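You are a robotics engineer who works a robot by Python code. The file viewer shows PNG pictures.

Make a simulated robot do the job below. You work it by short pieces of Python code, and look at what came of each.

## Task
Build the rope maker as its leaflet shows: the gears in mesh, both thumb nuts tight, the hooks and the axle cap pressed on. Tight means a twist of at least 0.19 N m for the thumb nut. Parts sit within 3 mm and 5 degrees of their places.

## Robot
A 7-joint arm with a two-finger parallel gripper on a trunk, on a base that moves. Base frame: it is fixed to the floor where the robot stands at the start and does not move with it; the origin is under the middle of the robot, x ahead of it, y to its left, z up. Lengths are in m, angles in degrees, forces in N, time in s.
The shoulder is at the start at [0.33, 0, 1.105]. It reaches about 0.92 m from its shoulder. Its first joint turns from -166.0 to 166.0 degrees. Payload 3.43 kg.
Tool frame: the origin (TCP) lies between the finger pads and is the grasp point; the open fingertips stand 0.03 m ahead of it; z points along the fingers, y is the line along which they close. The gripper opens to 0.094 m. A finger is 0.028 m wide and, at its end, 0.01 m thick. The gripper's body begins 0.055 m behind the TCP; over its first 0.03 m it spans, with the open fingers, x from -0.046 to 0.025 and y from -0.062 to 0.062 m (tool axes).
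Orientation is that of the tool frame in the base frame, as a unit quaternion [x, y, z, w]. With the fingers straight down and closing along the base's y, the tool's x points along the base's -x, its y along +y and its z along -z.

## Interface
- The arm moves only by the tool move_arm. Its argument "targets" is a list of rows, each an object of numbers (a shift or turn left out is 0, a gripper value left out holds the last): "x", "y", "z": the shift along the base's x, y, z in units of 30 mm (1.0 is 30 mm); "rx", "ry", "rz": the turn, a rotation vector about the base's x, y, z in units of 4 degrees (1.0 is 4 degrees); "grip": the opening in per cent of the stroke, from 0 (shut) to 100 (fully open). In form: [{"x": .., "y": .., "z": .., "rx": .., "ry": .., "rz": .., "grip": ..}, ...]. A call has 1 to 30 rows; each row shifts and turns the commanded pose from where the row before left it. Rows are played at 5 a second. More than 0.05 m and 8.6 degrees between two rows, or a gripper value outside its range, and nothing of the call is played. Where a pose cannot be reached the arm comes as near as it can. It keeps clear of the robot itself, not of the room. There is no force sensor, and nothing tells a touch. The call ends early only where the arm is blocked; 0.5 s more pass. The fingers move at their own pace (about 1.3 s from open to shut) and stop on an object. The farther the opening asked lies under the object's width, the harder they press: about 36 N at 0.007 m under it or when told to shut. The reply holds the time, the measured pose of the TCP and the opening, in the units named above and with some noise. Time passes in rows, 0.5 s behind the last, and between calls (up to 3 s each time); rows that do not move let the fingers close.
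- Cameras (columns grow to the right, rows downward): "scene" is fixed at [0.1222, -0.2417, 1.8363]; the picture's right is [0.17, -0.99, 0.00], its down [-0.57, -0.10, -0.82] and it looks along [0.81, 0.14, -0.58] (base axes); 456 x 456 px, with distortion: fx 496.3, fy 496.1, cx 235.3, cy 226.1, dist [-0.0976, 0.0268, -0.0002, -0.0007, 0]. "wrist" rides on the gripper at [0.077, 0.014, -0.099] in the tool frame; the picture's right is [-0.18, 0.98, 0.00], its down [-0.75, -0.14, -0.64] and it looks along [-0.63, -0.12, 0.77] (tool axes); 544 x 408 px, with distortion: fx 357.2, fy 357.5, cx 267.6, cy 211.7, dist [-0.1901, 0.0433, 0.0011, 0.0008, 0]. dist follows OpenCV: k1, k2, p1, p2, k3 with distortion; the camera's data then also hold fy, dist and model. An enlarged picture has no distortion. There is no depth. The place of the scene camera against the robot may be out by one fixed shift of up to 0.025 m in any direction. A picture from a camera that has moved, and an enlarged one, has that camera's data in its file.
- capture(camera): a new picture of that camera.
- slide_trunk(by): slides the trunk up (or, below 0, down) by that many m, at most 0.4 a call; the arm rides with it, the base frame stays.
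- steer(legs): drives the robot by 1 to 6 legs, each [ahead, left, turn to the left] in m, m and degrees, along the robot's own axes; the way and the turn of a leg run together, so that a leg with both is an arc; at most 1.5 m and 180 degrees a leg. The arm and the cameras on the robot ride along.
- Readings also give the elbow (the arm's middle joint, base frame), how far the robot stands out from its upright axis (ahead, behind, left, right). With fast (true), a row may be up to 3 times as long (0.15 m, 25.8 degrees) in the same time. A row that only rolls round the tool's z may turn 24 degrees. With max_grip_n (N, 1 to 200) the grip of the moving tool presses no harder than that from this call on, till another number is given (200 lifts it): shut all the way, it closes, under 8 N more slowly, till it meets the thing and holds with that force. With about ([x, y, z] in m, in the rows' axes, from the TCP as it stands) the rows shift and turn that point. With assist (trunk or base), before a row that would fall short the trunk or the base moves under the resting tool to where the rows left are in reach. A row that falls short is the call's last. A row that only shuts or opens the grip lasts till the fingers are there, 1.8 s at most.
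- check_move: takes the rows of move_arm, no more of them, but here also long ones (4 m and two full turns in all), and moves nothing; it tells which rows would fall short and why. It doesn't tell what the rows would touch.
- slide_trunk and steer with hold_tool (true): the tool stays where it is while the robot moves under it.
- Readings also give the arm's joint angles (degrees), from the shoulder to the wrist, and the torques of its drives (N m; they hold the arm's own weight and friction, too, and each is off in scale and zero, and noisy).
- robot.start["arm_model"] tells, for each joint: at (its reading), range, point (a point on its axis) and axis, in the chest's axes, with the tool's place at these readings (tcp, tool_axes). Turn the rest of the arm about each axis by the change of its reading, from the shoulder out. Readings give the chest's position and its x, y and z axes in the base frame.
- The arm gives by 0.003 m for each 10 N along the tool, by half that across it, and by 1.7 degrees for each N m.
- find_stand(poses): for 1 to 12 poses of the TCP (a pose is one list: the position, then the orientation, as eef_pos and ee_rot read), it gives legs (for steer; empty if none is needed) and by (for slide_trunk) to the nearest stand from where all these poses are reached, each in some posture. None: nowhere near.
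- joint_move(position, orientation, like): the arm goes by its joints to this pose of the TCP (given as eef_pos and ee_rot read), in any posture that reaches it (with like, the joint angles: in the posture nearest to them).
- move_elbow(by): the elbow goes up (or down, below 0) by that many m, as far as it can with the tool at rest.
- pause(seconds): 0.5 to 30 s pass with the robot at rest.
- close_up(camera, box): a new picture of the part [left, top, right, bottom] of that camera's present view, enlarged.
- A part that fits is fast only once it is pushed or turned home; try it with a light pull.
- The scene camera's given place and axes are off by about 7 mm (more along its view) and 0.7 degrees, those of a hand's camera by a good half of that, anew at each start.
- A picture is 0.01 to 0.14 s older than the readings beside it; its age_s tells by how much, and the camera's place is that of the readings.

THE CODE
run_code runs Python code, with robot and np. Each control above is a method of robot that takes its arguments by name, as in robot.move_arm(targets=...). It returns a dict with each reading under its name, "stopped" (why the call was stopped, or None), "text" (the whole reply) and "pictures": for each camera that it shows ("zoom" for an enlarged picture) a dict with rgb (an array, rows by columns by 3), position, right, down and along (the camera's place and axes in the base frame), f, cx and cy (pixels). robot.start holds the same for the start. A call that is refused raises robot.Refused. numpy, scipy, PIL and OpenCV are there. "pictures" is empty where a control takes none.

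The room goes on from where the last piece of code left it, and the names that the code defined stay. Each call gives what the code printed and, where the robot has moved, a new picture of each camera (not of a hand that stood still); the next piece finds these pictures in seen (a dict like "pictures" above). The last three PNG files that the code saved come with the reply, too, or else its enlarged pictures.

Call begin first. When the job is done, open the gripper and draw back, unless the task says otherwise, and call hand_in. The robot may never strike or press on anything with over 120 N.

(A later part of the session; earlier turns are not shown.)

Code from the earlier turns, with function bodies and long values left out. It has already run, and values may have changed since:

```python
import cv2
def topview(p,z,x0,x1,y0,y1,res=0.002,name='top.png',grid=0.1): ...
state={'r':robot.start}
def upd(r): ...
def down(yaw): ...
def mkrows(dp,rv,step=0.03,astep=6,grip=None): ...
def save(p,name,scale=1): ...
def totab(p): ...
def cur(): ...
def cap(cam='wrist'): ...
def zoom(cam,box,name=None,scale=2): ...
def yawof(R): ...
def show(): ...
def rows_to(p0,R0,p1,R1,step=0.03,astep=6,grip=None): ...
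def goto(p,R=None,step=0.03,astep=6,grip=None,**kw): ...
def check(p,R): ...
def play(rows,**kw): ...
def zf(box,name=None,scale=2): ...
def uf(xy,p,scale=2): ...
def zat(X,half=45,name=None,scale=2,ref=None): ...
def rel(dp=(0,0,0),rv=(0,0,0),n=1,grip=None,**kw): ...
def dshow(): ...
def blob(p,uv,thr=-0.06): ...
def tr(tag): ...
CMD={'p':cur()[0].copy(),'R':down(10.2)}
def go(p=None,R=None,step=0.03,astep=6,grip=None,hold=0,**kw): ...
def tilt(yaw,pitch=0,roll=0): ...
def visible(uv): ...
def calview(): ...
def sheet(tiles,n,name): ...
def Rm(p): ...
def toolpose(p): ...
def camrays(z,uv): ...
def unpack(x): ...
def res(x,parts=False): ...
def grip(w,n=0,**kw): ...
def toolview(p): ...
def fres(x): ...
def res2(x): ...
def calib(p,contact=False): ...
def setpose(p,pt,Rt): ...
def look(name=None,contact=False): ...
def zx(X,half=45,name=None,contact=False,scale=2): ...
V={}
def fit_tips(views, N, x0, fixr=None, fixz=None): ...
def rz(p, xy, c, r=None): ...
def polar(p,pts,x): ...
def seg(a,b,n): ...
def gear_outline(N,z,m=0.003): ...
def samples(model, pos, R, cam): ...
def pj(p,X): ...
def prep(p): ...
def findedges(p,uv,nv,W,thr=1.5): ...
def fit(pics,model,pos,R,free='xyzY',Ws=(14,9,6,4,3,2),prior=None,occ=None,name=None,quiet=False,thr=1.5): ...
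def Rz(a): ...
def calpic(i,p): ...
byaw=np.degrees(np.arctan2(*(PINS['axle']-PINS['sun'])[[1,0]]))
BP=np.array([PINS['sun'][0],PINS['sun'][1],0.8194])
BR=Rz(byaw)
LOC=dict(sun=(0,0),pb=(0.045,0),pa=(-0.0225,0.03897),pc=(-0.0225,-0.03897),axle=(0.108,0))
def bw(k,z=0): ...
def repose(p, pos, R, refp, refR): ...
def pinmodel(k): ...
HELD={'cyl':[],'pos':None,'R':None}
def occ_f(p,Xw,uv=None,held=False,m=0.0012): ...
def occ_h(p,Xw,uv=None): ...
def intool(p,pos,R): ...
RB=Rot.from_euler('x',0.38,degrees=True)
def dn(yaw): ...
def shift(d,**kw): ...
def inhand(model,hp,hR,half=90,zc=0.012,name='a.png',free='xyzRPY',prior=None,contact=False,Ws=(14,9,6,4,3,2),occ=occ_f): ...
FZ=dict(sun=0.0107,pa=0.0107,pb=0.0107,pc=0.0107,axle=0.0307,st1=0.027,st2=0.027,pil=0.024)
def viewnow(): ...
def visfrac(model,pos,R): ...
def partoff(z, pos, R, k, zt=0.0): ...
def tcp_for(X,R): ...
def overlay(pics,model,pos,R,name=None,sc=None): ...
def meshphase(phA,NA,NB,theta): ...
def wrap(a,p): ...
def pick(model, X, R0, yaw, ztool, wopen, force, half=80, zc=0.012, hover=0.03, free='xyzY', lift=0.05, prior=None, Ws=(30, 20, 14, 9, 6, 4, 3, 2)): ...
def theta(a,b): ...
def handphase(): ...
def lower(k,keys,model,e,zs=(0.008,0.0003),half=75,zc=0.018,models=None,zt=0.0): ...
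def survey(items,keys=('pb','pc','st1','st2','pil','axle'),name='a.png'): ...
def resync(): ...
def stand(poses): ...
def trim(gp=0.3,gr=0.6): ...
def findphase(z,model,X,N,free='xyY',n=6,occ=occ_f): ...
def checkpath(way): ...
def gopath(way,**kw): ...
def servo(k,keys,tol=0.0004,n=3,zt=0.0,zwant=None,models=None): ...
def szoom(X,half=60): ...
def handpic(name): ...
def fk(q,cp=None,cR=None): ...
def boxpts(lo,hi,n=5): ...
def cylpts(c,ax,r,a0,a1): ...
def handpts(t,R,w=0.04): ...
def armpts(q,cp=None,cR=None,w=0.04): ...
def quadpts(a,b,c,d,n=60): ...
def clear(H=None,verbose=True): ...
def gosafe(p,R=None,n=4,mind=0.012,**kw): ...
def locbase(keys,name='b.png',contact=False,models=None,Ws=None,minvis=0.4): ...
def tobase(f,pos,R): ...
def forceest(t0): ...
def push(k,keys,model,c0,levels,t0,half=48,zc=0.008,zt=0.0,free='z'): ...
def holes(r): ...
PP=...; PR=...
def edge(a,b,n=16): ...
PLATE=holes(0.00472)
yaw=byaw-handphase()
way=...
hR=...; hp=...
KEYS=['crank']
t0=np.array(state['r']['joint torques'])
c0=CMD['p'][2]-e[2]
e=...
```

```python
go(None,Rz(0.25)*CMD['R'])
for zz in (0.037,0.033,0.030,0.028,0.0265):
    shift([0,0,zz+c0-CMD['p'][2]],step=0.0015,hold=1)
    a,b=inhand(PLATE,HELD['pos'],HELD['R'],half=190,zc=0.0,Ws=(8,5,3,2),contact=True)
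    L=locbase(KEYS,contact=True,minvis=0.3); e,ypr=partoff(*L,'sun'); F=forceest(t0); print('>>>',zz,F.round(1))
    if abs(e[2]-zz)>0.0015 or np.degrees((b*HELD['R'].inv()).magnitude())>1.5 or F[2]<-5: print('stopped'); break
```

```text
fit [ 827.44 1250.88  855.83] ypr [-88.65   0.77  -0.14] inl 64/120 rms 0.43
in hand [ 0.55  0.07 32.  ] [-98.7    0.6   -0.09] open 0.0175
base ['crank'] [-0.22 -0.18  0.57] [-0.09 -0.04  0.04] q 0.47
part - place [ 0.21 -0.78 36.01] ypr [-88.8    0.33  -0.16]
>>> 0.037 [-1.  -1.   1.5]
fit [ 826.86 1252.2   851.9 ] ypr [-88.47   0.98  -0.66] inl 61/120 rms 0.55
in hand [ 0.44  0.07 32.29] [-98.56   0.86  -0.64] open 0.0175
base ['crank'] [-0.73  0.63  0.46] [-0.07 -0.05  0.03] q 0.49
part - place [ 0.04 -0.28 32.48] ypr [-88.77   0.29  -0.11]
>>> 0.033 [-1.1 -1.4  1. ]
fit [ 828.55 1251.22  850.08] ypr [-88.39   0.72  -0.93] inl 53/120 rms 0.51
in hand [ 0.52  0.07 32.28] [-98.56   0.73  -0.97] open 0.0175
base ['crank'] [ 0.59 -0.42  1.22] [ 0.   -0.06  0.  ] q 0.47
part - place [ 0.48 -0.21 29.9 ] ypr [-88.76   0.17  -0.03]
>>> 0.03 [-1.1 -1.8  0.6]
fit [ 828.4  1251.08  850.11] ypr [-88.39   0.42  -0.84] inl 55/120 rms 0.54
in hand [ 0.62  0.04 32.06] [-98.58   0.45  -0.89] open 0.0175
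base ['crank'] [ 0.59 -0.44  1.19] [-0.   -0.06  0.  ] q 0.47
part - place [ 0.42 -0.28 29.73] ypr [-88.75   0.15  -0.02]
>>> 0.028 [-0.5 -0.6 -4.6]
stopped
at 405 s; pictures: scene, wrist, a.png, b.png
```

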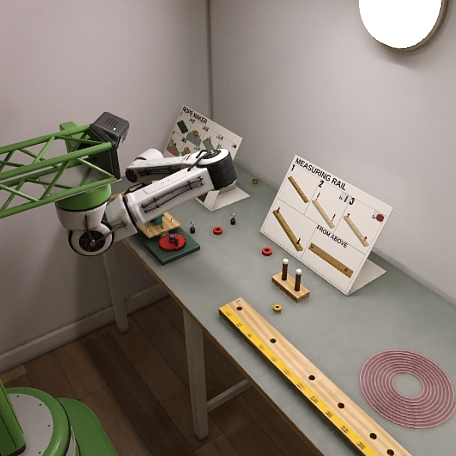

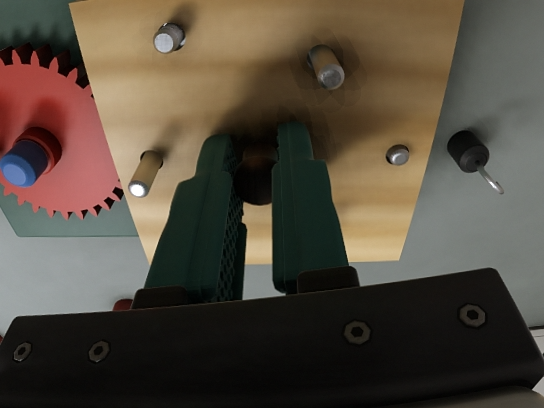

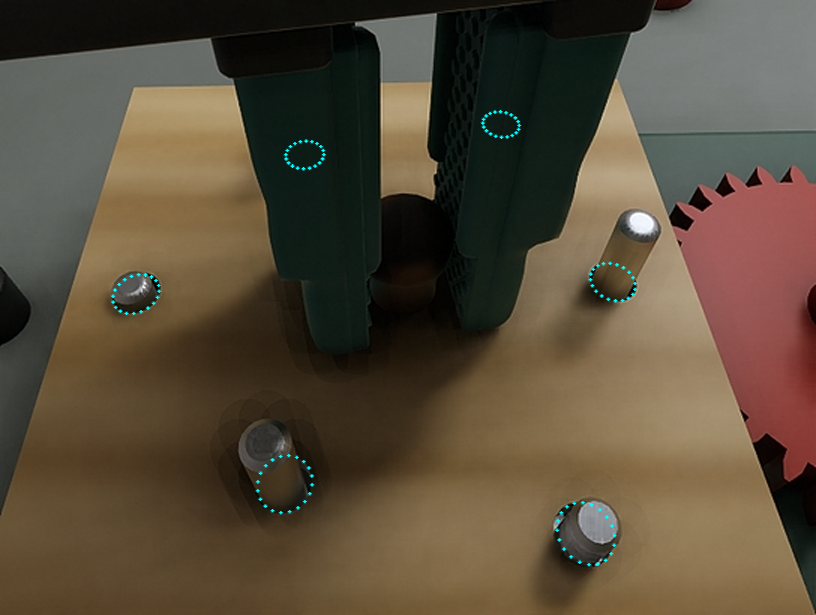

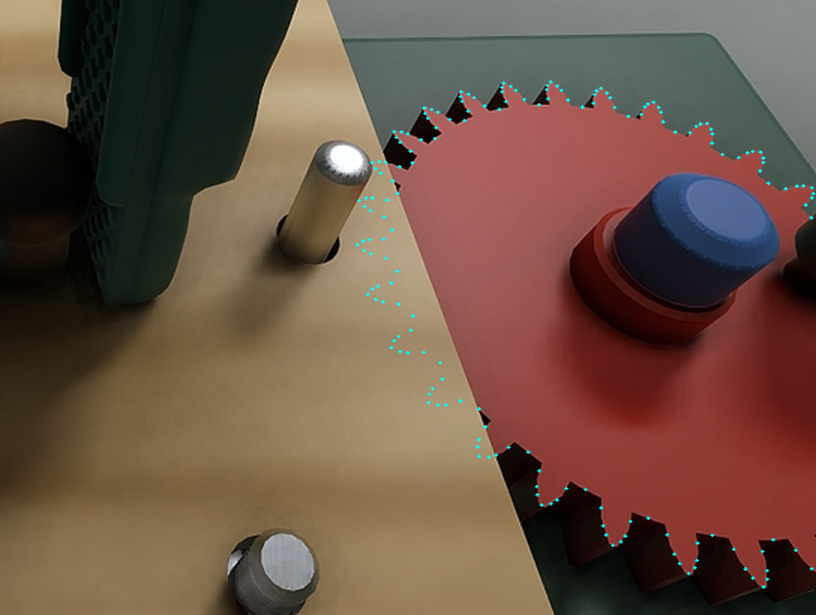

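```python
shift([0,0,0.0012]); grip(0.03,1); HELD['pos']=None
shift([0,0,0.06],step=0.012); go([0.815,1.235,0.97],dn(10),grip=100,hold=4); trim()
PEDGE=[edge((-0.0698,-0.0638,0),(0.0617,-0.0638,0)),edge((-0.0698,0.0640,0),(0.0617,0.0640,0)),edge((-0.0698,-0.0638,0),(-0.0698,0.0638,0)),edge((0.0617,-0.0638,0),(0.0617,0.0638,0))]
def pinmodel(k):
    c=LOC[k]
    if k in('st1','st2'): return [('circ',0.003,0.041,-180,180,dict(c=c,n=30))]
    if k=='pil': return [('circ',0.00395,0.0325,-110,110,dict(c=c,n=24))]
FZ.update(st1=0.038,st2=0.038,pil=0.032)
L=locbase(['st1','st2','pil','crank'])
z=repose(zx(bw('sun',0.03),170),L[1],L[2],BP,BR)
PLP,PLR=fit(z,PEDGE,bw('sun',0.0297),BR,free='xyzY',occ=occ_f,name='a.png',Ws=(6,4,3,2)); print((PLP-BP)*1000)
XN=np.array([0.9383,0.7058,0.799])
if gopath([([0.88,1.15,0.99],dn(10)),([0.93,0.9,0.99],dn(0)),([0.90,0.71,0.97],dn(0)),([0.905,0.706,0.90],dn(0))]):
    shift([0,0,0],hold=2); trim(); show(); V['n1']=zx(XN+[0,0,0.008],45,'c.png')
```

```text
base ['st1', 'st2', 'pil', 'crank'] [-0.16 -0.35  0.62] [-0.11  0.03  0.07] q 1.00
fit [ 826.89 1251.24  850.45] ypr [-88.69   0.     0.  ] inl 56/64 rms 0.27
[-0.4954 -0.7091 31.05  ]
7 every row is in reach
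t 417.0 tcp [0.9067 0.707  0.8997] ypr [ 0.08 -0.11  0.04] open 0.094 q [88.0, 89.5, -90.4, 120.1, 89.4, -89.8, 32.2] elb [0.575 0.619 1.106] chest [0.522 0.987 1.11 ]
at 417 s; pictures: scene, wrist, b.png, a.png, c.png
```

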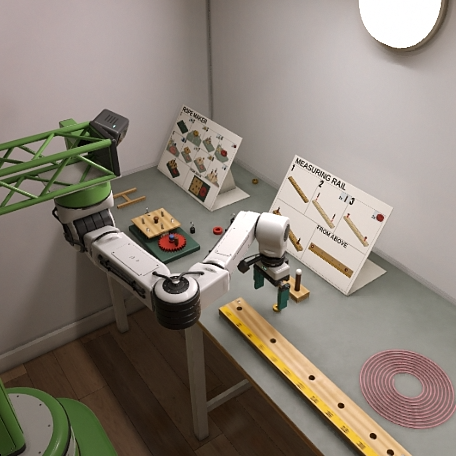

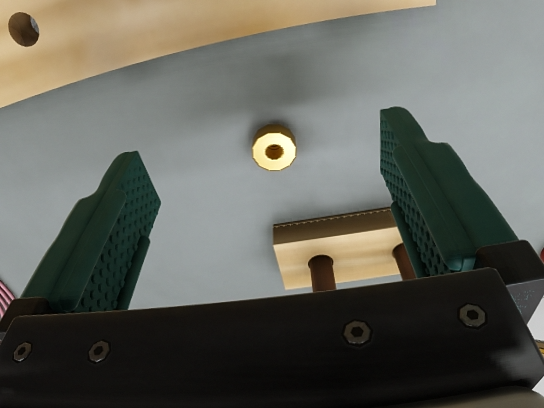

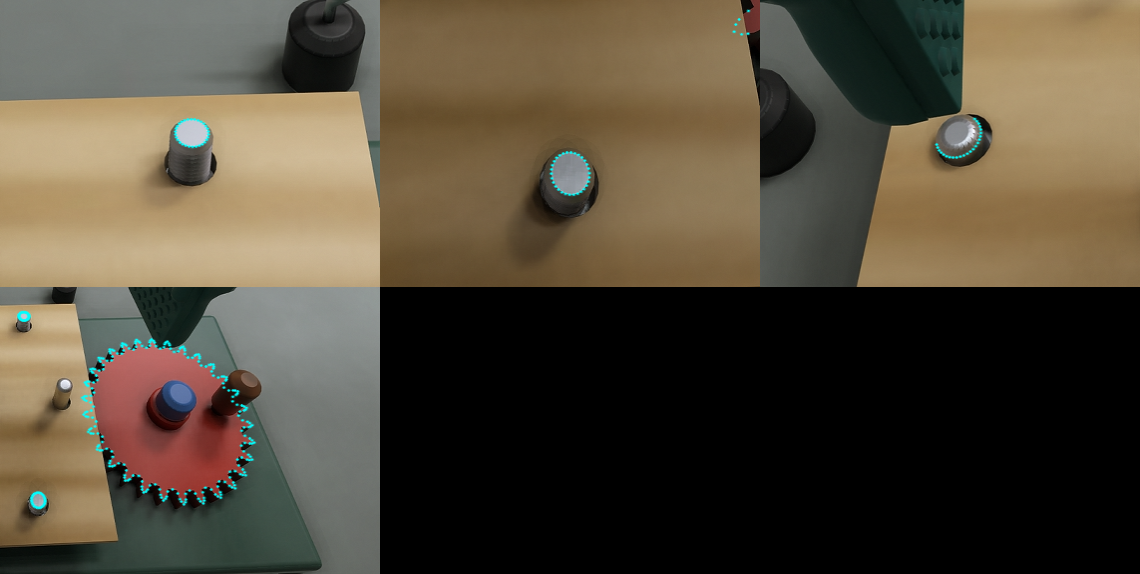

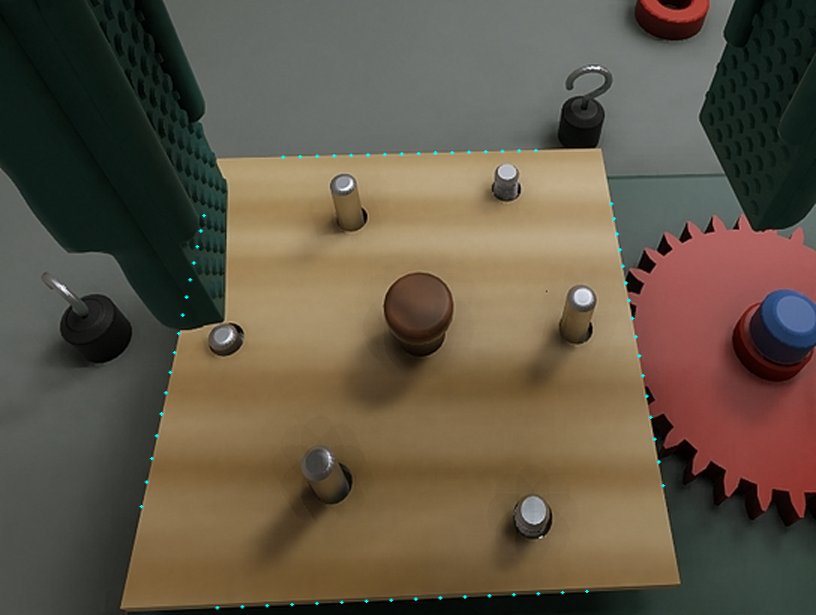

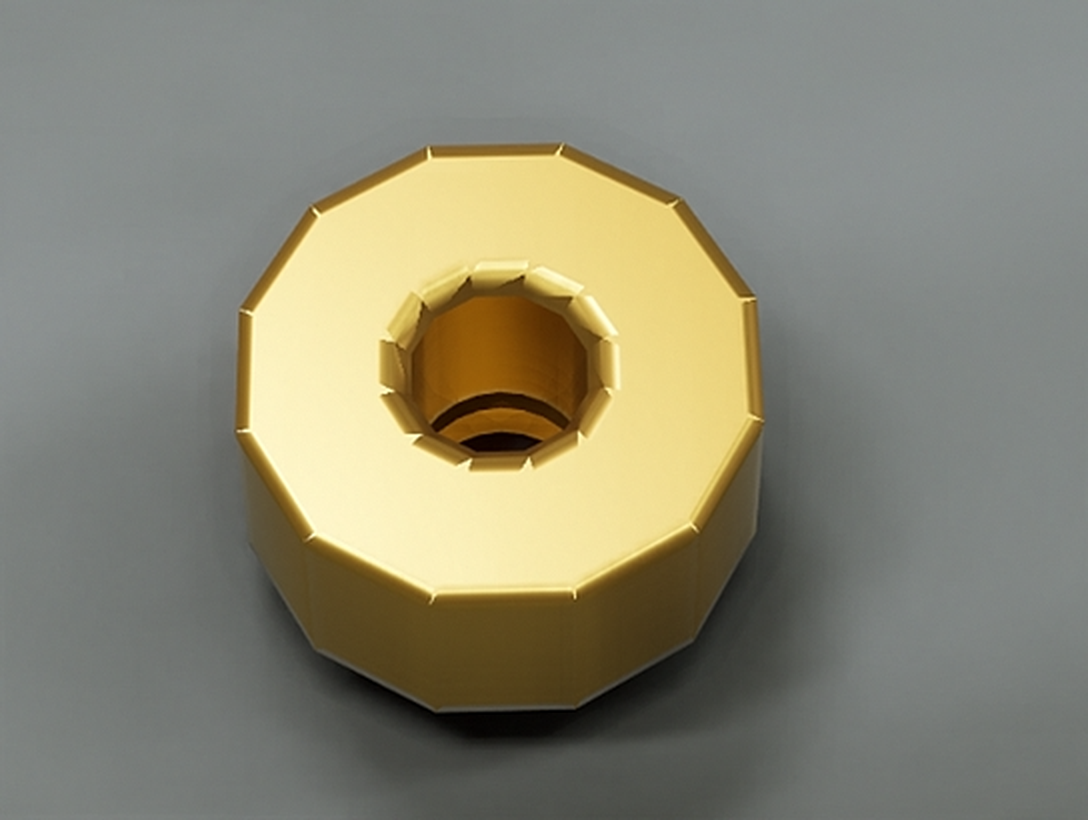

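```python
if gopath([([0.93,0.706,0.90],dn(0)),([0.938,0.72,0.90],dn(-80)),([0.935,0.775,0.865],tilt(-85,28))]):
    shift([0,0,0],hold=2); show(); V['n2']=zx(XN+[0,0,0.008],45,'a.png')
    go([0.938,0.72,0.90],dn(-80)); go([0.938,0.706,0.90],dn(0)); show()
```

```text
7 every row is in reach
t 422.9 tcp [0.9361 0.7749 0.8643] ypr [-85.25 -28.     0.42] open 0.094 q [71.7, 91.4, -105.8, 129.3, 64.3, -99.6, 144.3] elb [0.676 0.645 1.108] chest [0.522 0.987 1.111]
t 427.6 tcp [0.9396 0.7068 0.9009] ypr [-0.03  0.15  0.06] open 0.094 q [83.1, 87.2, -91.4, 114.0, 87.1, -89.9, 31.1] elb [0.604 0.623 1.108] chest [0.522 0.986 1.127]
at 428 s; pictures: scene, wrist, a.png
```

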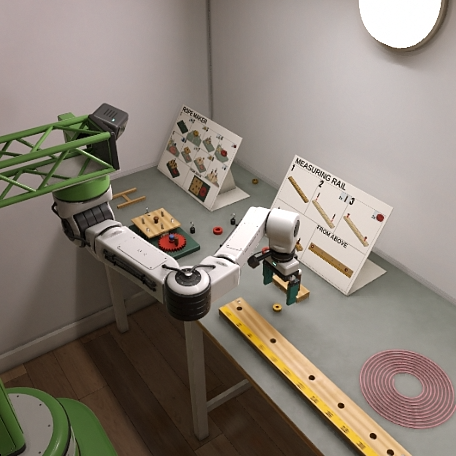

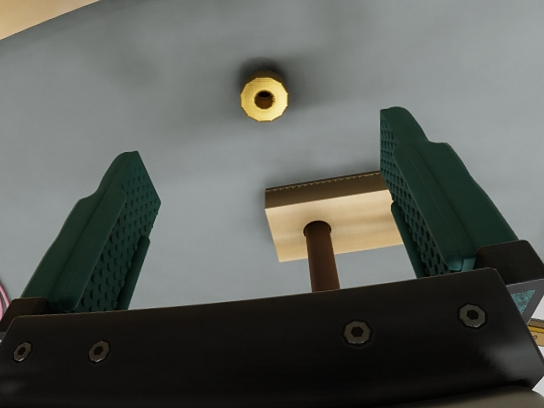

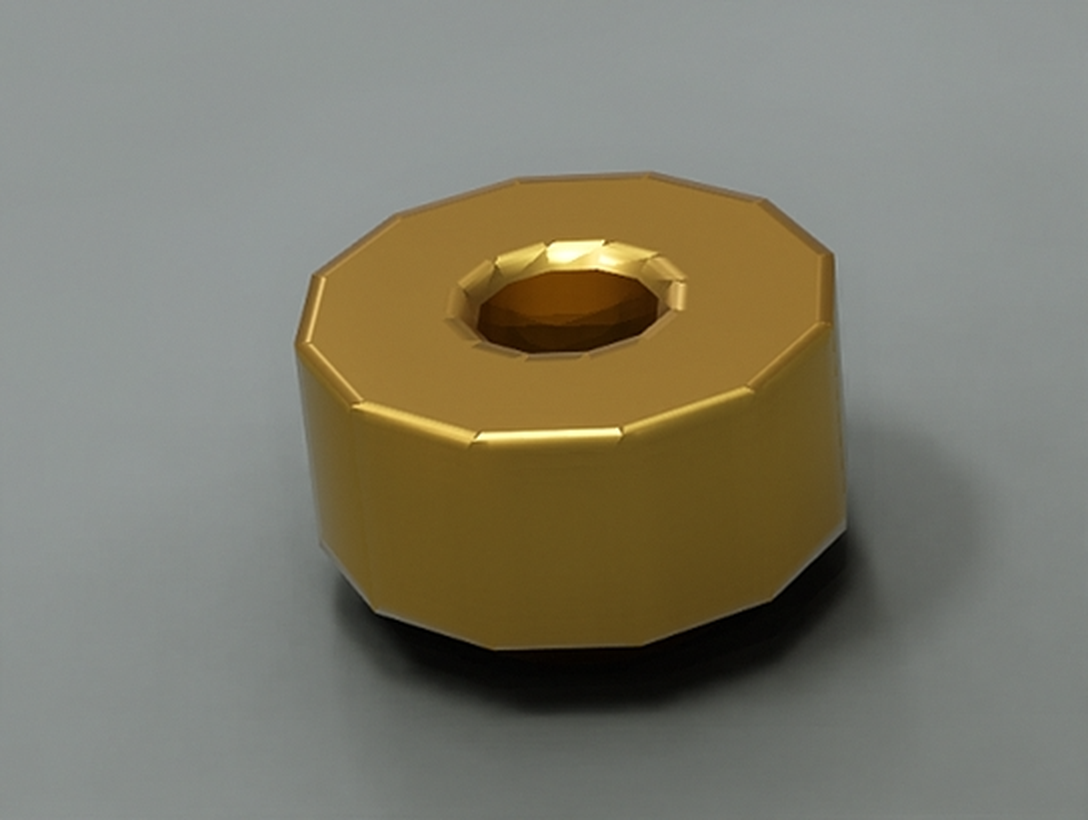

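```python
n1=[(562,144),(681,198),(757,297),(765,420),(698,531),(577,599),(432,603),(308,542),(235,432),(238,311),(312,206),(428,146)]
n2=[(650,171),(767,198),(834,253),(833,323),(752,393),(622,440),(473,446),(353,409),(295,345),(312,275),(392,215),(515,178)]
x=fit_tips([(V['n1'],n1,None)],12,[0.938,0.706,0.814,0.012,-0.3],fixz=0.814)
x2=fit_tips([(V['n2'],n2,None)],12,[0.938,0.706,0.814,0.012,-1.8],fixz=0.814)
k=int(round((x[4]-x2[4])/(np.pi/6))); print(k)
x=fit_tips([(V['n1'],n1,None),(V['n2'],n2,np.arange(12)+k)],12,x)
p=V['n2']; x2=fit_tips([(p,n2,None)],12,x2,fixr=x[3])
print('bottom',rz(p,(496,651),x2,x[3]),rz(p,(644,645),x2,x[3]),'collar',[rz(p,(570,662),x2,r_) for r_ in (0.006,0.007,0.008)])
print('hole',rz(p,(476,320),x2),rz(p,(659,300),x2),rz(p,(445,312),x2),rz(p,(688,295),x2))
im=cv2.convertScaleAbs(p['rgb'][::-1,::-1],alpha=4); save(im,'a.png',1.5)
```

```text
[0.9365 0.7072 0.814  0.013 ] -23.933658990495893 rms 0.46271004759264134
[0.9361 0.7071 0.814  0.013 ] -113.99314473268983 rms 0.8521920684173703
3
[0.9362 0.7072 0.8142 0.013 ] -23.948844009448816 rms 1.1438969441102058
[0.9362 0.7077 0.8143 0.013 ] -113.99314475264019 rms 0.8521920684172828
bottom 0.8034 0.8034 collar [np.float64(0.7982), np.float64(0.7989), np.float64(0.7996)]
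hole (np.float64(4.31), np.float64(0.8138)) (np.float64(4.35), np.float64(0.8139)) (np.float64(5.72), np.float64(0.8144)) (np.float64(5.73), np.float64(0.8141))
at 428 s; pictures: a.png
```

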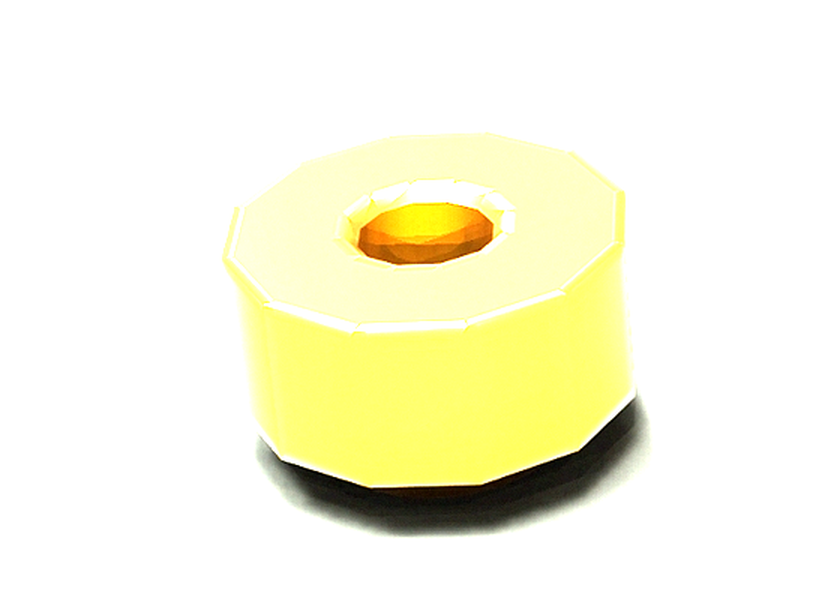

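```python
def poly(N,r,z,n=3):
    Ps=[];Ts=[]
    for k in range(N):
        a,b=2*np.pi*k/N,2*np.pi*(k+1)/N; Pp,T=seg((r*np.cos(a),r*np.sin(a),z),(r*np.cos(b),r*np.sin(b),z),n); Ps.append(Pp);Ts.append(T)
    return ('pts',np.vstack(Ps),np.vstack(Ts))
_samples=samples
def samples(model,pos,R,cam):
    out=[]
    co=R.inv().apply(cam-pos)
    for f in model:
        if f[0]=='near':   # polygon points on the side facing the camera only
            n=f[1][:,:2]/np.linalg.norm(f[1][:,:2],axis=1)[:,None]; k=n@(co[:2]/np.linalg.norm(co[:2])); m=(k>f[3])&(k<=f[4]); out.append(('pts',f[1][m],f[2][m]))
        else: out.append(f)
    return _samples(out,pos,R,cam)
top=poly(12,0.0130,0.0152,4); bot=poly(12,0.0129,0.0044,4)
NUT=[('near',top[1],top[2],-1.1,1.1),('near',bot[1],bot[2],0.3,1.1)]
XN=np.array([0.9362,0.7073,0.7988]); fit(V['n1'],NUT,XN,Rz(-23.95),name='c.png')
hp,hR=pick(NUT,XN,Rz(-23.95),-8.95,0.0335,0.04,25,half=55,zc=0.01,hover=0.03,free='xyzY',prior=dict(z=0.001),Ws=(24,16,10,6,4,3,2)); print(hp*1000)
hp,hR=inhand(NUT,hp,hR,half=55,zc=0.01,free='xyzY',prior=dict(z=0.0002)); show()
```

```text
fit [937.08 707.07 796.81] ypr [-23.79   0.     0.  ] inl 47/68 rms 0.50
fit [936.61 707.04 797.89] ypr [-23.67   0.     0.  ] inl 48/67 rms 0.45
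part - tcp [  0.3524  -0.1821 -64.1718]
fit [936.96 706.48 797.68] ypr [-24.4   0.    0. ] inl 36/67 rms 0.40
part - tcp [  0.5016  -0.3503 -37.9015]
fit [937.26 706.85 797.95] ypr [-24.31   0.     0.  ] inl 34/67 rms 0.35
part - tcp [  0.3597  -0.2452 -33.1975]
opening 0.0247
[-0.2666 -0.     33.1988]
fit [935.84 707.27 849.67] ypr [-24.15   0.19   0.03] inl 43/67 rms 0.50
in hand [ 0.96  0.11 31.42] [-14.9    0.22  -0.03] open 0.0247
t 434.3 tcp [0.9376 0.7065 0.8798] ypr [-9.16 -0.1   0.05] open 0.0247 q [83.5, 84.1, -92.2, 114.3, 83.6, -90.4, 40.2] elb [0.605 0.625 1.088] chest [0.522 0.986 1.127]
at 434 s; pictures: scene, wrist, c.png, b.png, a.png
```

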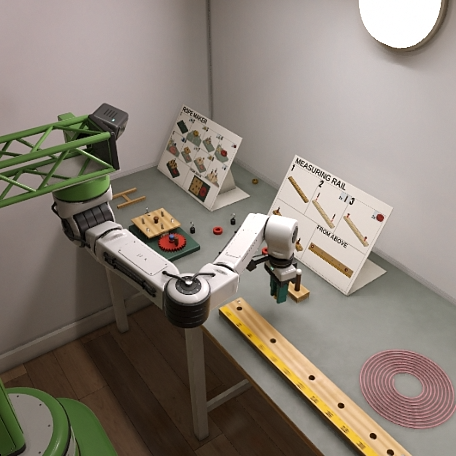

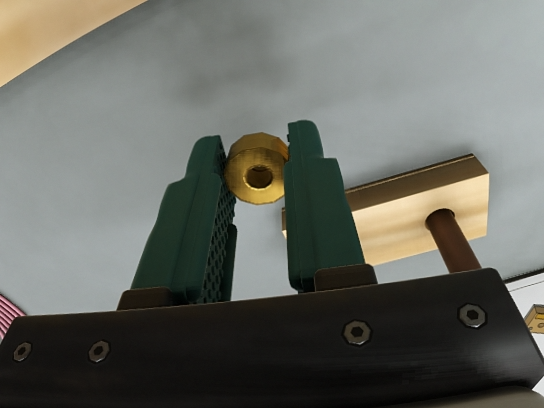

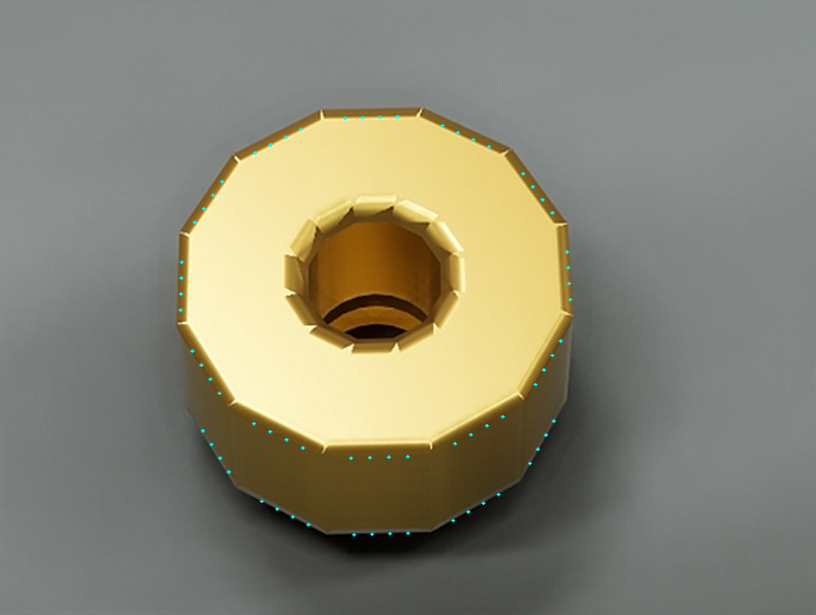

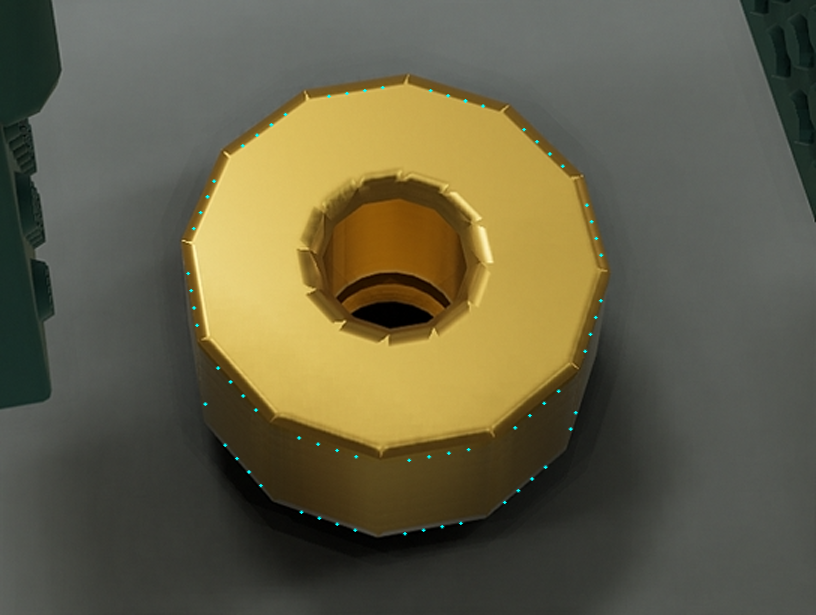

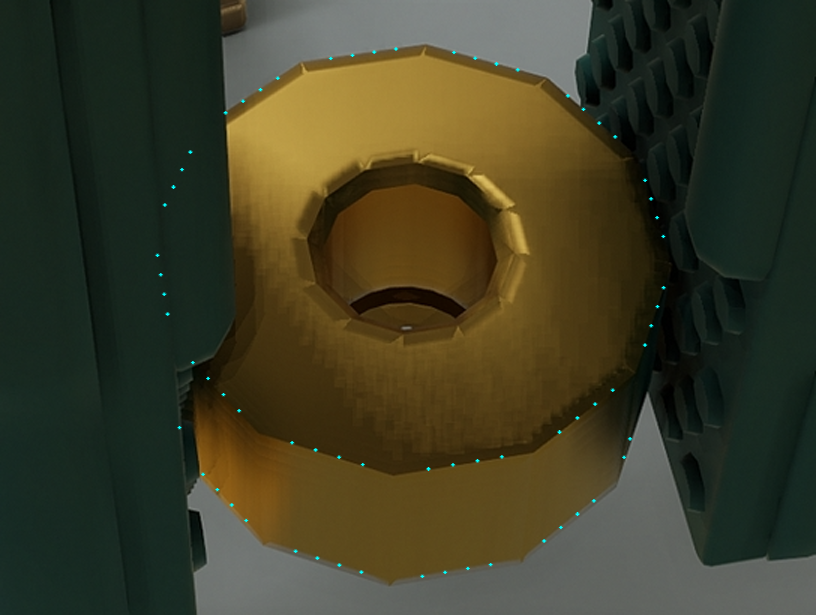

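```python
hp=np.array([0.00065,0.0001,0.0320]); HELD.update(cyl=[(0.013,0.004,0.0155)],pos=hp,R=hR,box=[])
gopath([([0.93,0.71,0.99],dn(-5)),([0.95,1.0,0.99],dn(10)),([0.92,1.25,0.99],dn(10))])
r=upd(robot.steer(legs=[[0,-0.12,0],[-0.11,0,0]])); resync(); show()
T=tcp_for(bw('st2',0.06),dn(10))
checkpath([(T+[0,0,0.04],dn(10)),(T,dn(-50)),(T,dn(40)),(T,dn(130)),(T,dn(220)),(T,dn(270))])
T2=tcp_for(bw('st2',0.03),dn(10))
checkpath([(T+[0,0,0.04],dn(10)),(T2,dn(-50)),(T2,dn(40)),(T2,dn(130)),(T2,dn(220)),(T2,dn(270))])
if gopath([(T+[0,0,0.04],dn(10)),(T+[0,0,0.01],dn(10))]):
    shift([0,0,0],hold=2); trim(0.5,0.8); show()
    L=locbase(['st1','st2','pil','crank']); e,ypr=partoff(*L,'st2')
```

```text
7 every row is in reach
t 442.4 tcp [0.8108 1.1302 0.9891] ypr [ 9.83  0.04 -0.25] open 0.0247 q [18.2, 99.4, -82.5, 117.7, 102.0, -92.4, 90.9] elb [0.769 0.789 1.173] chest [0.412 0.865 1.109]
18 every row is in reach
18 every row is in reach
2 every row is in reach
t 445.7 tcp [0.7789 1.2222 0.9226] ypr [ 9.83  0.04 -0.25] open 0.0247 q [4.0, 93.9, -90.4, 112.2, 93.6, -88.3, 98.5] elb [0.787 0.876 1.137] chest [0.412 0.865 1.111]
base ['st1', 'st2', 'pil', 'crank'] [ 0.26  0.47 -0.18] [-0.04  0.03  0.1 ] q 0.73
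part - place [-1.41 -1.14 70.69] ypr [-5.1   0.32 -0.34]
at 446 s; pictures: scene, wrist, b.png
```

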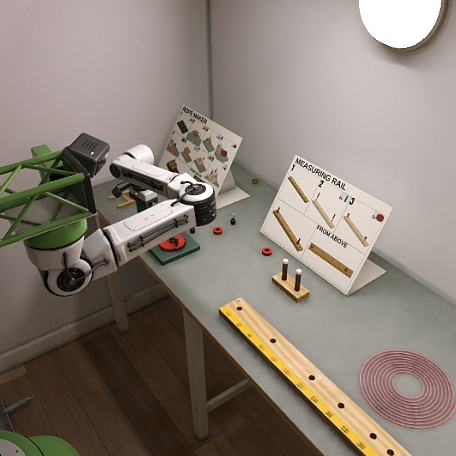

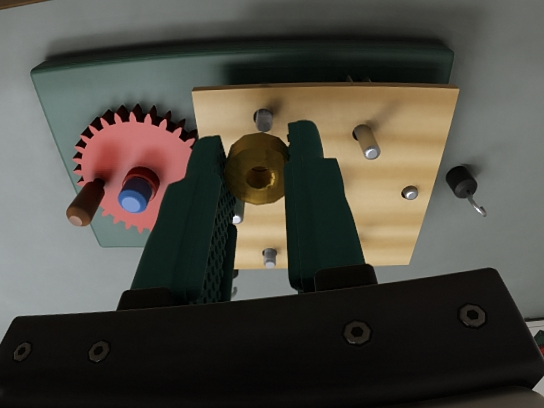

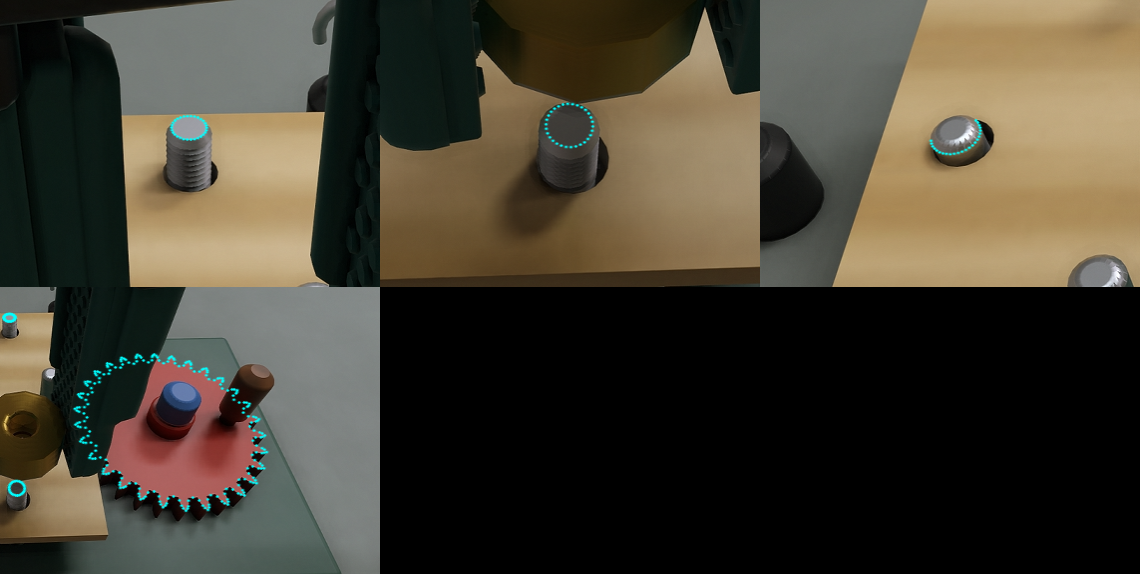

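```python
KEYS=['st1','st2','pil','crank']
AX={'p':None}
def nutpose(X,yaw): return tcp_for(X,dn(yaw))
def turn(X0,X1,y0,y1,astep=8,hold=1):
    n=int(max(1,np.ceil(abs(y1-y0)/astep))); rows=[]; p,R=CMD['p'],CMD['R']
    for i in range(1,n+1):
        y=y0+(y1-y0)*i/n; X=np.array(X0)+(np.array(X1)-X0)*i/n; p1,R1=nutpose(X,y),dn(y)
        rows+=rows_to(p,R,p1,R1,0.045,8.5); p,R=p1,R1
    ok=play(rows+[{'x':0.0}]*hold)
    if ok: CMD['p'],CMD['R']=p,R
    else: resync(); print('CMD reset')
    return ok
XA=CMD['p']+(dn(10)*RB.inv()).apply(HELD['pos'])+[-e[0],-e[1],0.046-e[2]]
go(nutpose(XA,10),dn(10),step=0.008,hold=2)
es=[]; y=10
for y1 in (10,-30,40,180,215,262):
    if y1!=y: turn(XA,XA,y,y1); y=y1
    L=locbase(KEYS,minvis=0.3)
    if L is not None: e,ypr=partoff(*L,'st2'); es.append(e)
show()
```

```text
base ['pil', 'crank'] [0.47 0.1  0.7 ] [-0.06 -0.02  0.03] q 0.55
part - place [ 0.21  0.29 45.15] ypr [-5.09  0.12  0.08]
base ['pil'] [-19.21  -6.41  25.29] [-0. -0.  0.] q 1.00
part - place [19.43  6.91 20.38] ypr [-44.91   0.53   0.29]
base ['crank'] [0.09 0.26 0.15] [-0.06 -0.02  0.1 ] q 0.91
part - place [ 0.16  0.35 45.93] ypr [25.38  0.6   0.25]
base ['pil', 'crank'] [0.35 0.39 0.37] [-0.01 -0.04  0.02] q 0.44
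part - place [-0.61  0.42 45.53] ypr [165.24   0.21   0.1 ]
base ['crank'] [0.34 0.89 0.46] [ 0.01  0.01 -0.02] q 0.78
part - place [ 0.35 -0.14 45.29] ypr [-159.55    0.21    0.24]
base ['st1', 'crank'] [0.39 0.65 0.54] [-0.07  0.03 -0.06] q 0.41
part - place [ 0.4  -0.24 45.74] ypr [-112.65    0.4     0.22]
t 457.3 tcp [0.7794 1.2227 0.8973] ypr [-97.8    0.14   0.29] open 0.0247 q [4.2, 88.2, -92.2, 112.4, 87.1, -88.6, -153.7] elb [0.784 0.876 1.112] chest [0.414 0.867 1.125]
at 457 s; pictures: scene, wrist, b.png
```

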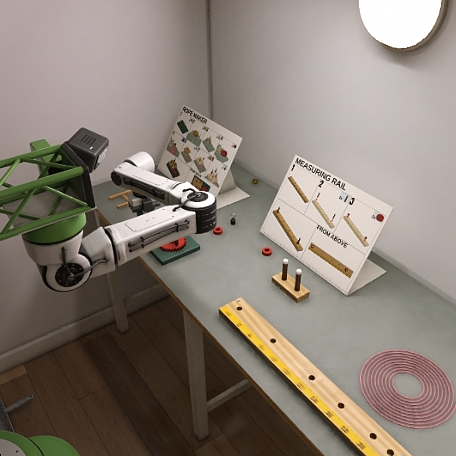

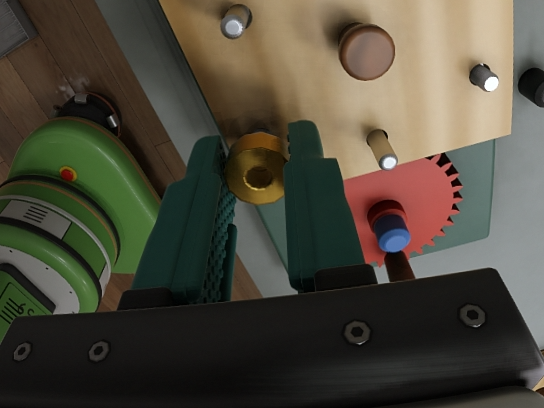

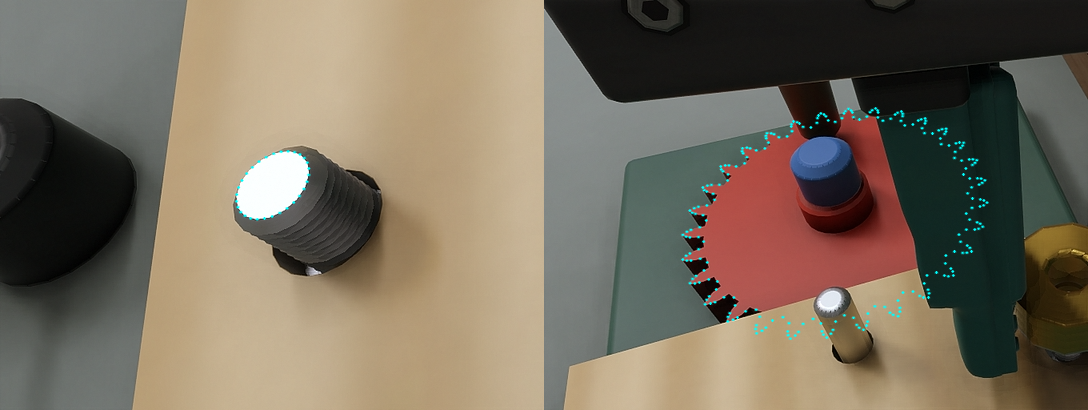

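```python
XA=XA+[-0.0001,-0.0001,0]; zbias=XA[2]-(BP[2]+0.0455)
def at(zz): return np.array([XA[0],XA[1],BP[2]+zz+zbias])
t0=np.array(state['r']['joint torques'])
def status(k,tag='',name='b.png'):
    L=locbase(KEYS,minvis=0.3,contact=True,name=name); e=None
    if L is not None: e,ypr=partoff(*L,k)
    aim=CMD['p'][2]-HELD['pos'][2]-BP[2]-zbias
    print('>>>',tag,'aim %.1f read %.1f'%(aim*1000,(cur()[0][2]-HELD['pos'][2]-BP[2])*1000),'F',forceest(t0).round(1),'t7',state['r']['joint torques'][6],'q7',state['r']['joint angles'][6],'open',state['r']['opening']); return e
for zz in (0.042,0.040,0.038,0.036):
    go(nutpose(at(zz),y),dn(y),step=0.0015,hold=2); e=status('st2')
    if e[2]-zz>0.0012: break
inhand(NUT,HELD['pos'],HELD['R'],half=55,zc=0.01,free='zY',contact=True);
```

```text
base ['st1', 'crank'] [-0.09 -0.21  0.75] [-0.14  0.04 -0.07] q 0.39
part - place [ 0.29  0.43 42.34] ypr [-112.84    0.38    0.2 ]
>>>  aim 42.0 read 42.6 F [ 0.4  1.4 -2.1] t7 0.04 q7 -153.5 open 0.0247
base ['st1', 'crank'] [-0.51 -0.73  1.69] [-0.09  0.05 -0.08] q 0.38
part - place [ 0.21 -0.37 39.58] ypr [-112.9     0.31    0.25]
>>>  aim 40.0 read 40.6 F [ 0.6  1.8 -1.2] t7 0.04 q7 -153.5 open 0.0247
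base ['st1', 'crank'] [-0.53  0.18 -0.5 ] [-0.17  0.03 -0.12] q 0.37
part - place [ 0.25 -0.15 38.3 ] ypr [-112.81    0.37    0.22]
>>>  aim 38.0 read 38.6 F [-0.   1.3 -0.2] t7 0.03 q7 -153.6 open 0.0247
base ['st1', 'crank'] [-0.24 -0.86  0.17] [-0.12  0.03 -0.07] q 0.36
part - place [-0.13  0.07 35.97] ypr [-112.85    0.36    0.24]
>>>  aim 36.0 read 37.1 F [ 0.6  2.4 -2.1] t7 0.0 q7 -153.5 open 0.0247
fit [ 778.98 1222.38  855.77] ypr [-113.08    0.39    0.17] inl 31/67 rms 0.59
in hand [ 0.65  0.1  31.83] [-15.02   0.22  -0.03] open 0.0247
at 461 s; pictures: scene, wrist, b.png, a.png
```

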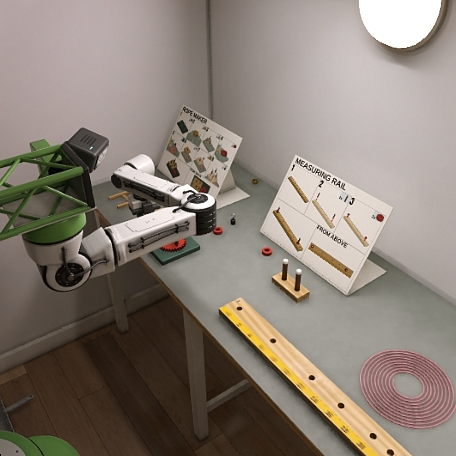

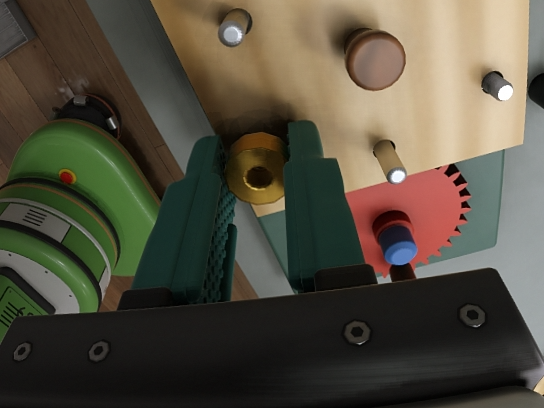

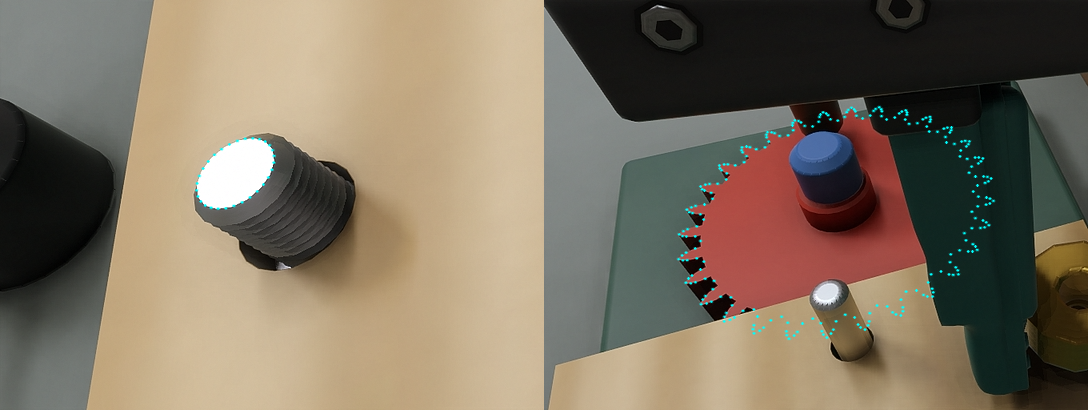

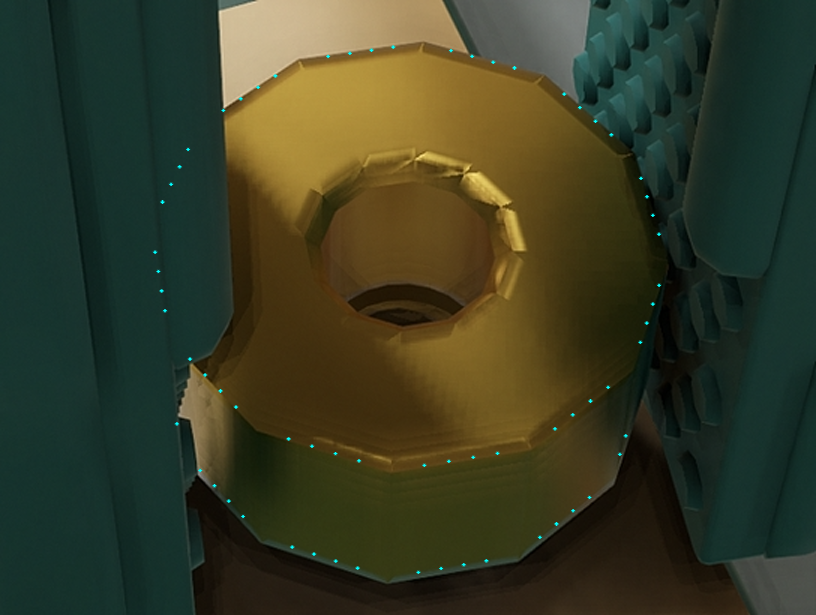

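```python
for zz in (0.0345,0.033,0.0315,0.030):
    go(nutpose(at(zz),y),dn(y),step=0.0015,hold=2); e=status('st2',name=None)
    if e[2]-zz>0.0012: break
inhand(NUT,HELD['pos'],HELD['R'],half=55,zc=0.01,free='zY',contact=True);
```

```text
base ['st1', 'crank'] [-0.42 -0.    0.95] [-0.07  0.02 -0.12] q 0.34
part - place [ 0.06 -0.39 33.64] ypr [-112.86    0.25    0.31]
>>>  aim 34.5 read 34.4 F [-0.4  3.3  0.9] t7 0.04 q7 -153.6 open 0.0247
base ['st1', 'crank'] [-0.46 -0.07  0.98] [-0.07  0.02 -0.13] q 0.34
part - place [ 0.05 -0.37 33.65] ypr [-112.86    0.28    0.28]
>>>  aim 33.0 read 34.4 F [-0.2  2.7 -1.7] t7 0.03 q7 -153.6 open 0.0247
base ['st1', 'crank'] [-0.52 -0.01  1.12] [-0.04  0.03 -0.1 ] q 0.34
part - place [ 0.12 -0.4  33.49] ypr [-112.91    0.29    0.23]
>>>  aim 31.5 read 34.4 F [ 1.1  2.7 -6. ] t7 -0.03 q7 -153.6 open 0.0247
fit [ 778.99 1222.69  853.61] ypr [-110.96    0.32    0.13] inl 25/68 rms 0.66
in hand [ 0.65  0.1  32.48] [-12.92   0.22  -0.03] open 0.0247
at 464 s; pictures: scene, wrist, a.png
```

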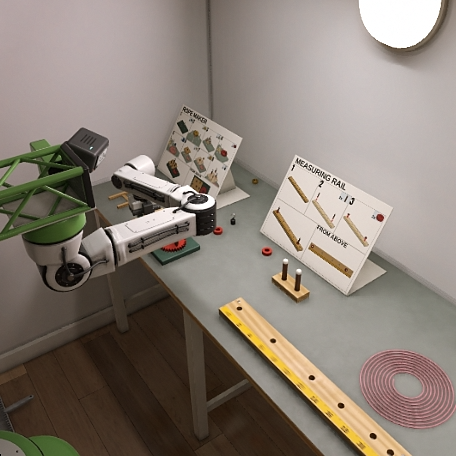

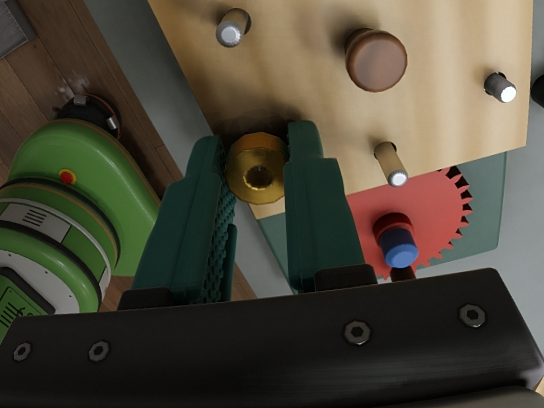

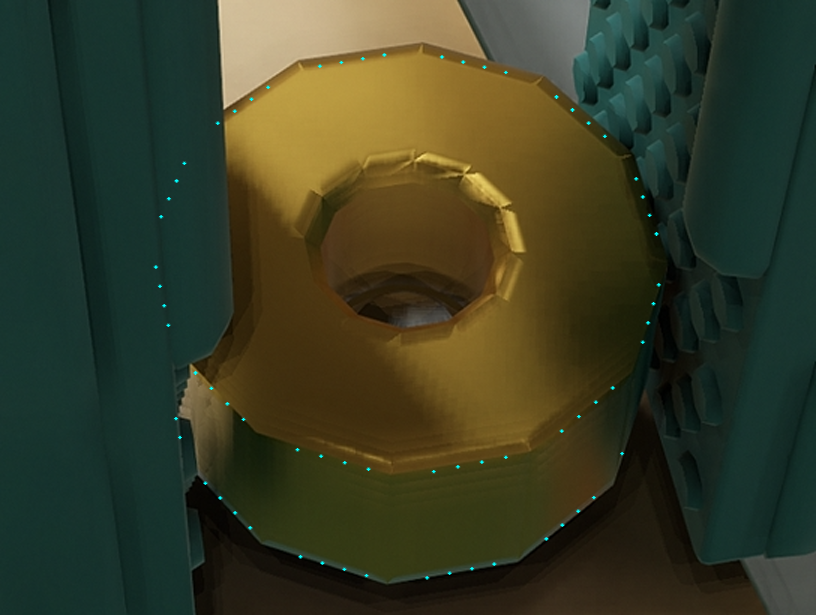

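```python
zz=0.0325
go(nutpose(at(zz),y),dn(y),step=0.0015)
for y1 in (230,195,160,120,80,40,10):
    z1=zz-0.00125*(y-y1)/360
    turn(at(zz),at(z1),y,y1); y=y1; zz=z1
    if y in(230,195,40,10): status('st2',str(y),name=None)
    else: print(y,state['r']['joint torques'],forceest(t0).round(1))
    if abs(state['r']['joint torques'][6])>0.17: break
```

```text
base ['crank'] [-0.1   0.14  0.73] [-0.15 -0.02  0.05] q 0.65
part - place [ 0.01 -0.42 33.53] ypr [-144.53    0.3    -0.15]
>>> 230 aim 32.4 read 34.3 F [ 0.8  2.  -3.3] t7 0.03 q7 -122.1 open 0.0247
base ['pil', 'crank'] [-1.06  0.03 -0.97] [ 0.01 -0.06 -0.03] q 0.43
part - place [ 0.46 -0.11 33.62] ypr [-179.86    0.35    0.01]
>>> 195 aim 32.3 read 33.5 F [ 1.   2.6 -4.7] t7 0.07 q7 -87.1 open 0.0247
160 [0.83, 16.41, 7.43, 0.62, -1.02, -0.06, 0.01] [-0.2  0.1 -3.2]
120 [0.51, 16.79, 7.65, 0.96, -1.12, -0.01, -0.03] [-0.9  0.2 -2.1]
80 [0.63, 16.32, 7.77, 1.18, -1.15, -0.03, 0.08] [-1.4 -0.2 -2.1]
base ['crank'] [ 0.19  0.13 -0.21] [-0.28 -0.1   0.04] q 0.82
part - place [ 0.24 -0.06 32.85] ypr [25.34  0.16  0.06]
>>> 40 aim 31.7 read 33.6 F [-3.4 -2.2 -0.3] t7 -0.06 q7 66.7 open 0.0247
base ['pil', 'crank'] [-0.4   0.36 -0.12] [-0.13 -0.02  0.05] q 0.53
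part - place [ 0.27 -0.08 32.95] ypr [-4.76  0.27  0.1 ]
>>> 10 aim 31.6 read 33.5 F [-2.  -0.1 -0.8] t7 -0.04 q7 96.4 open 0.0247
at 473 s; pictures: scene, wrist, 949_zoom.png, 951_zoom.png, 952_zoom.png
```

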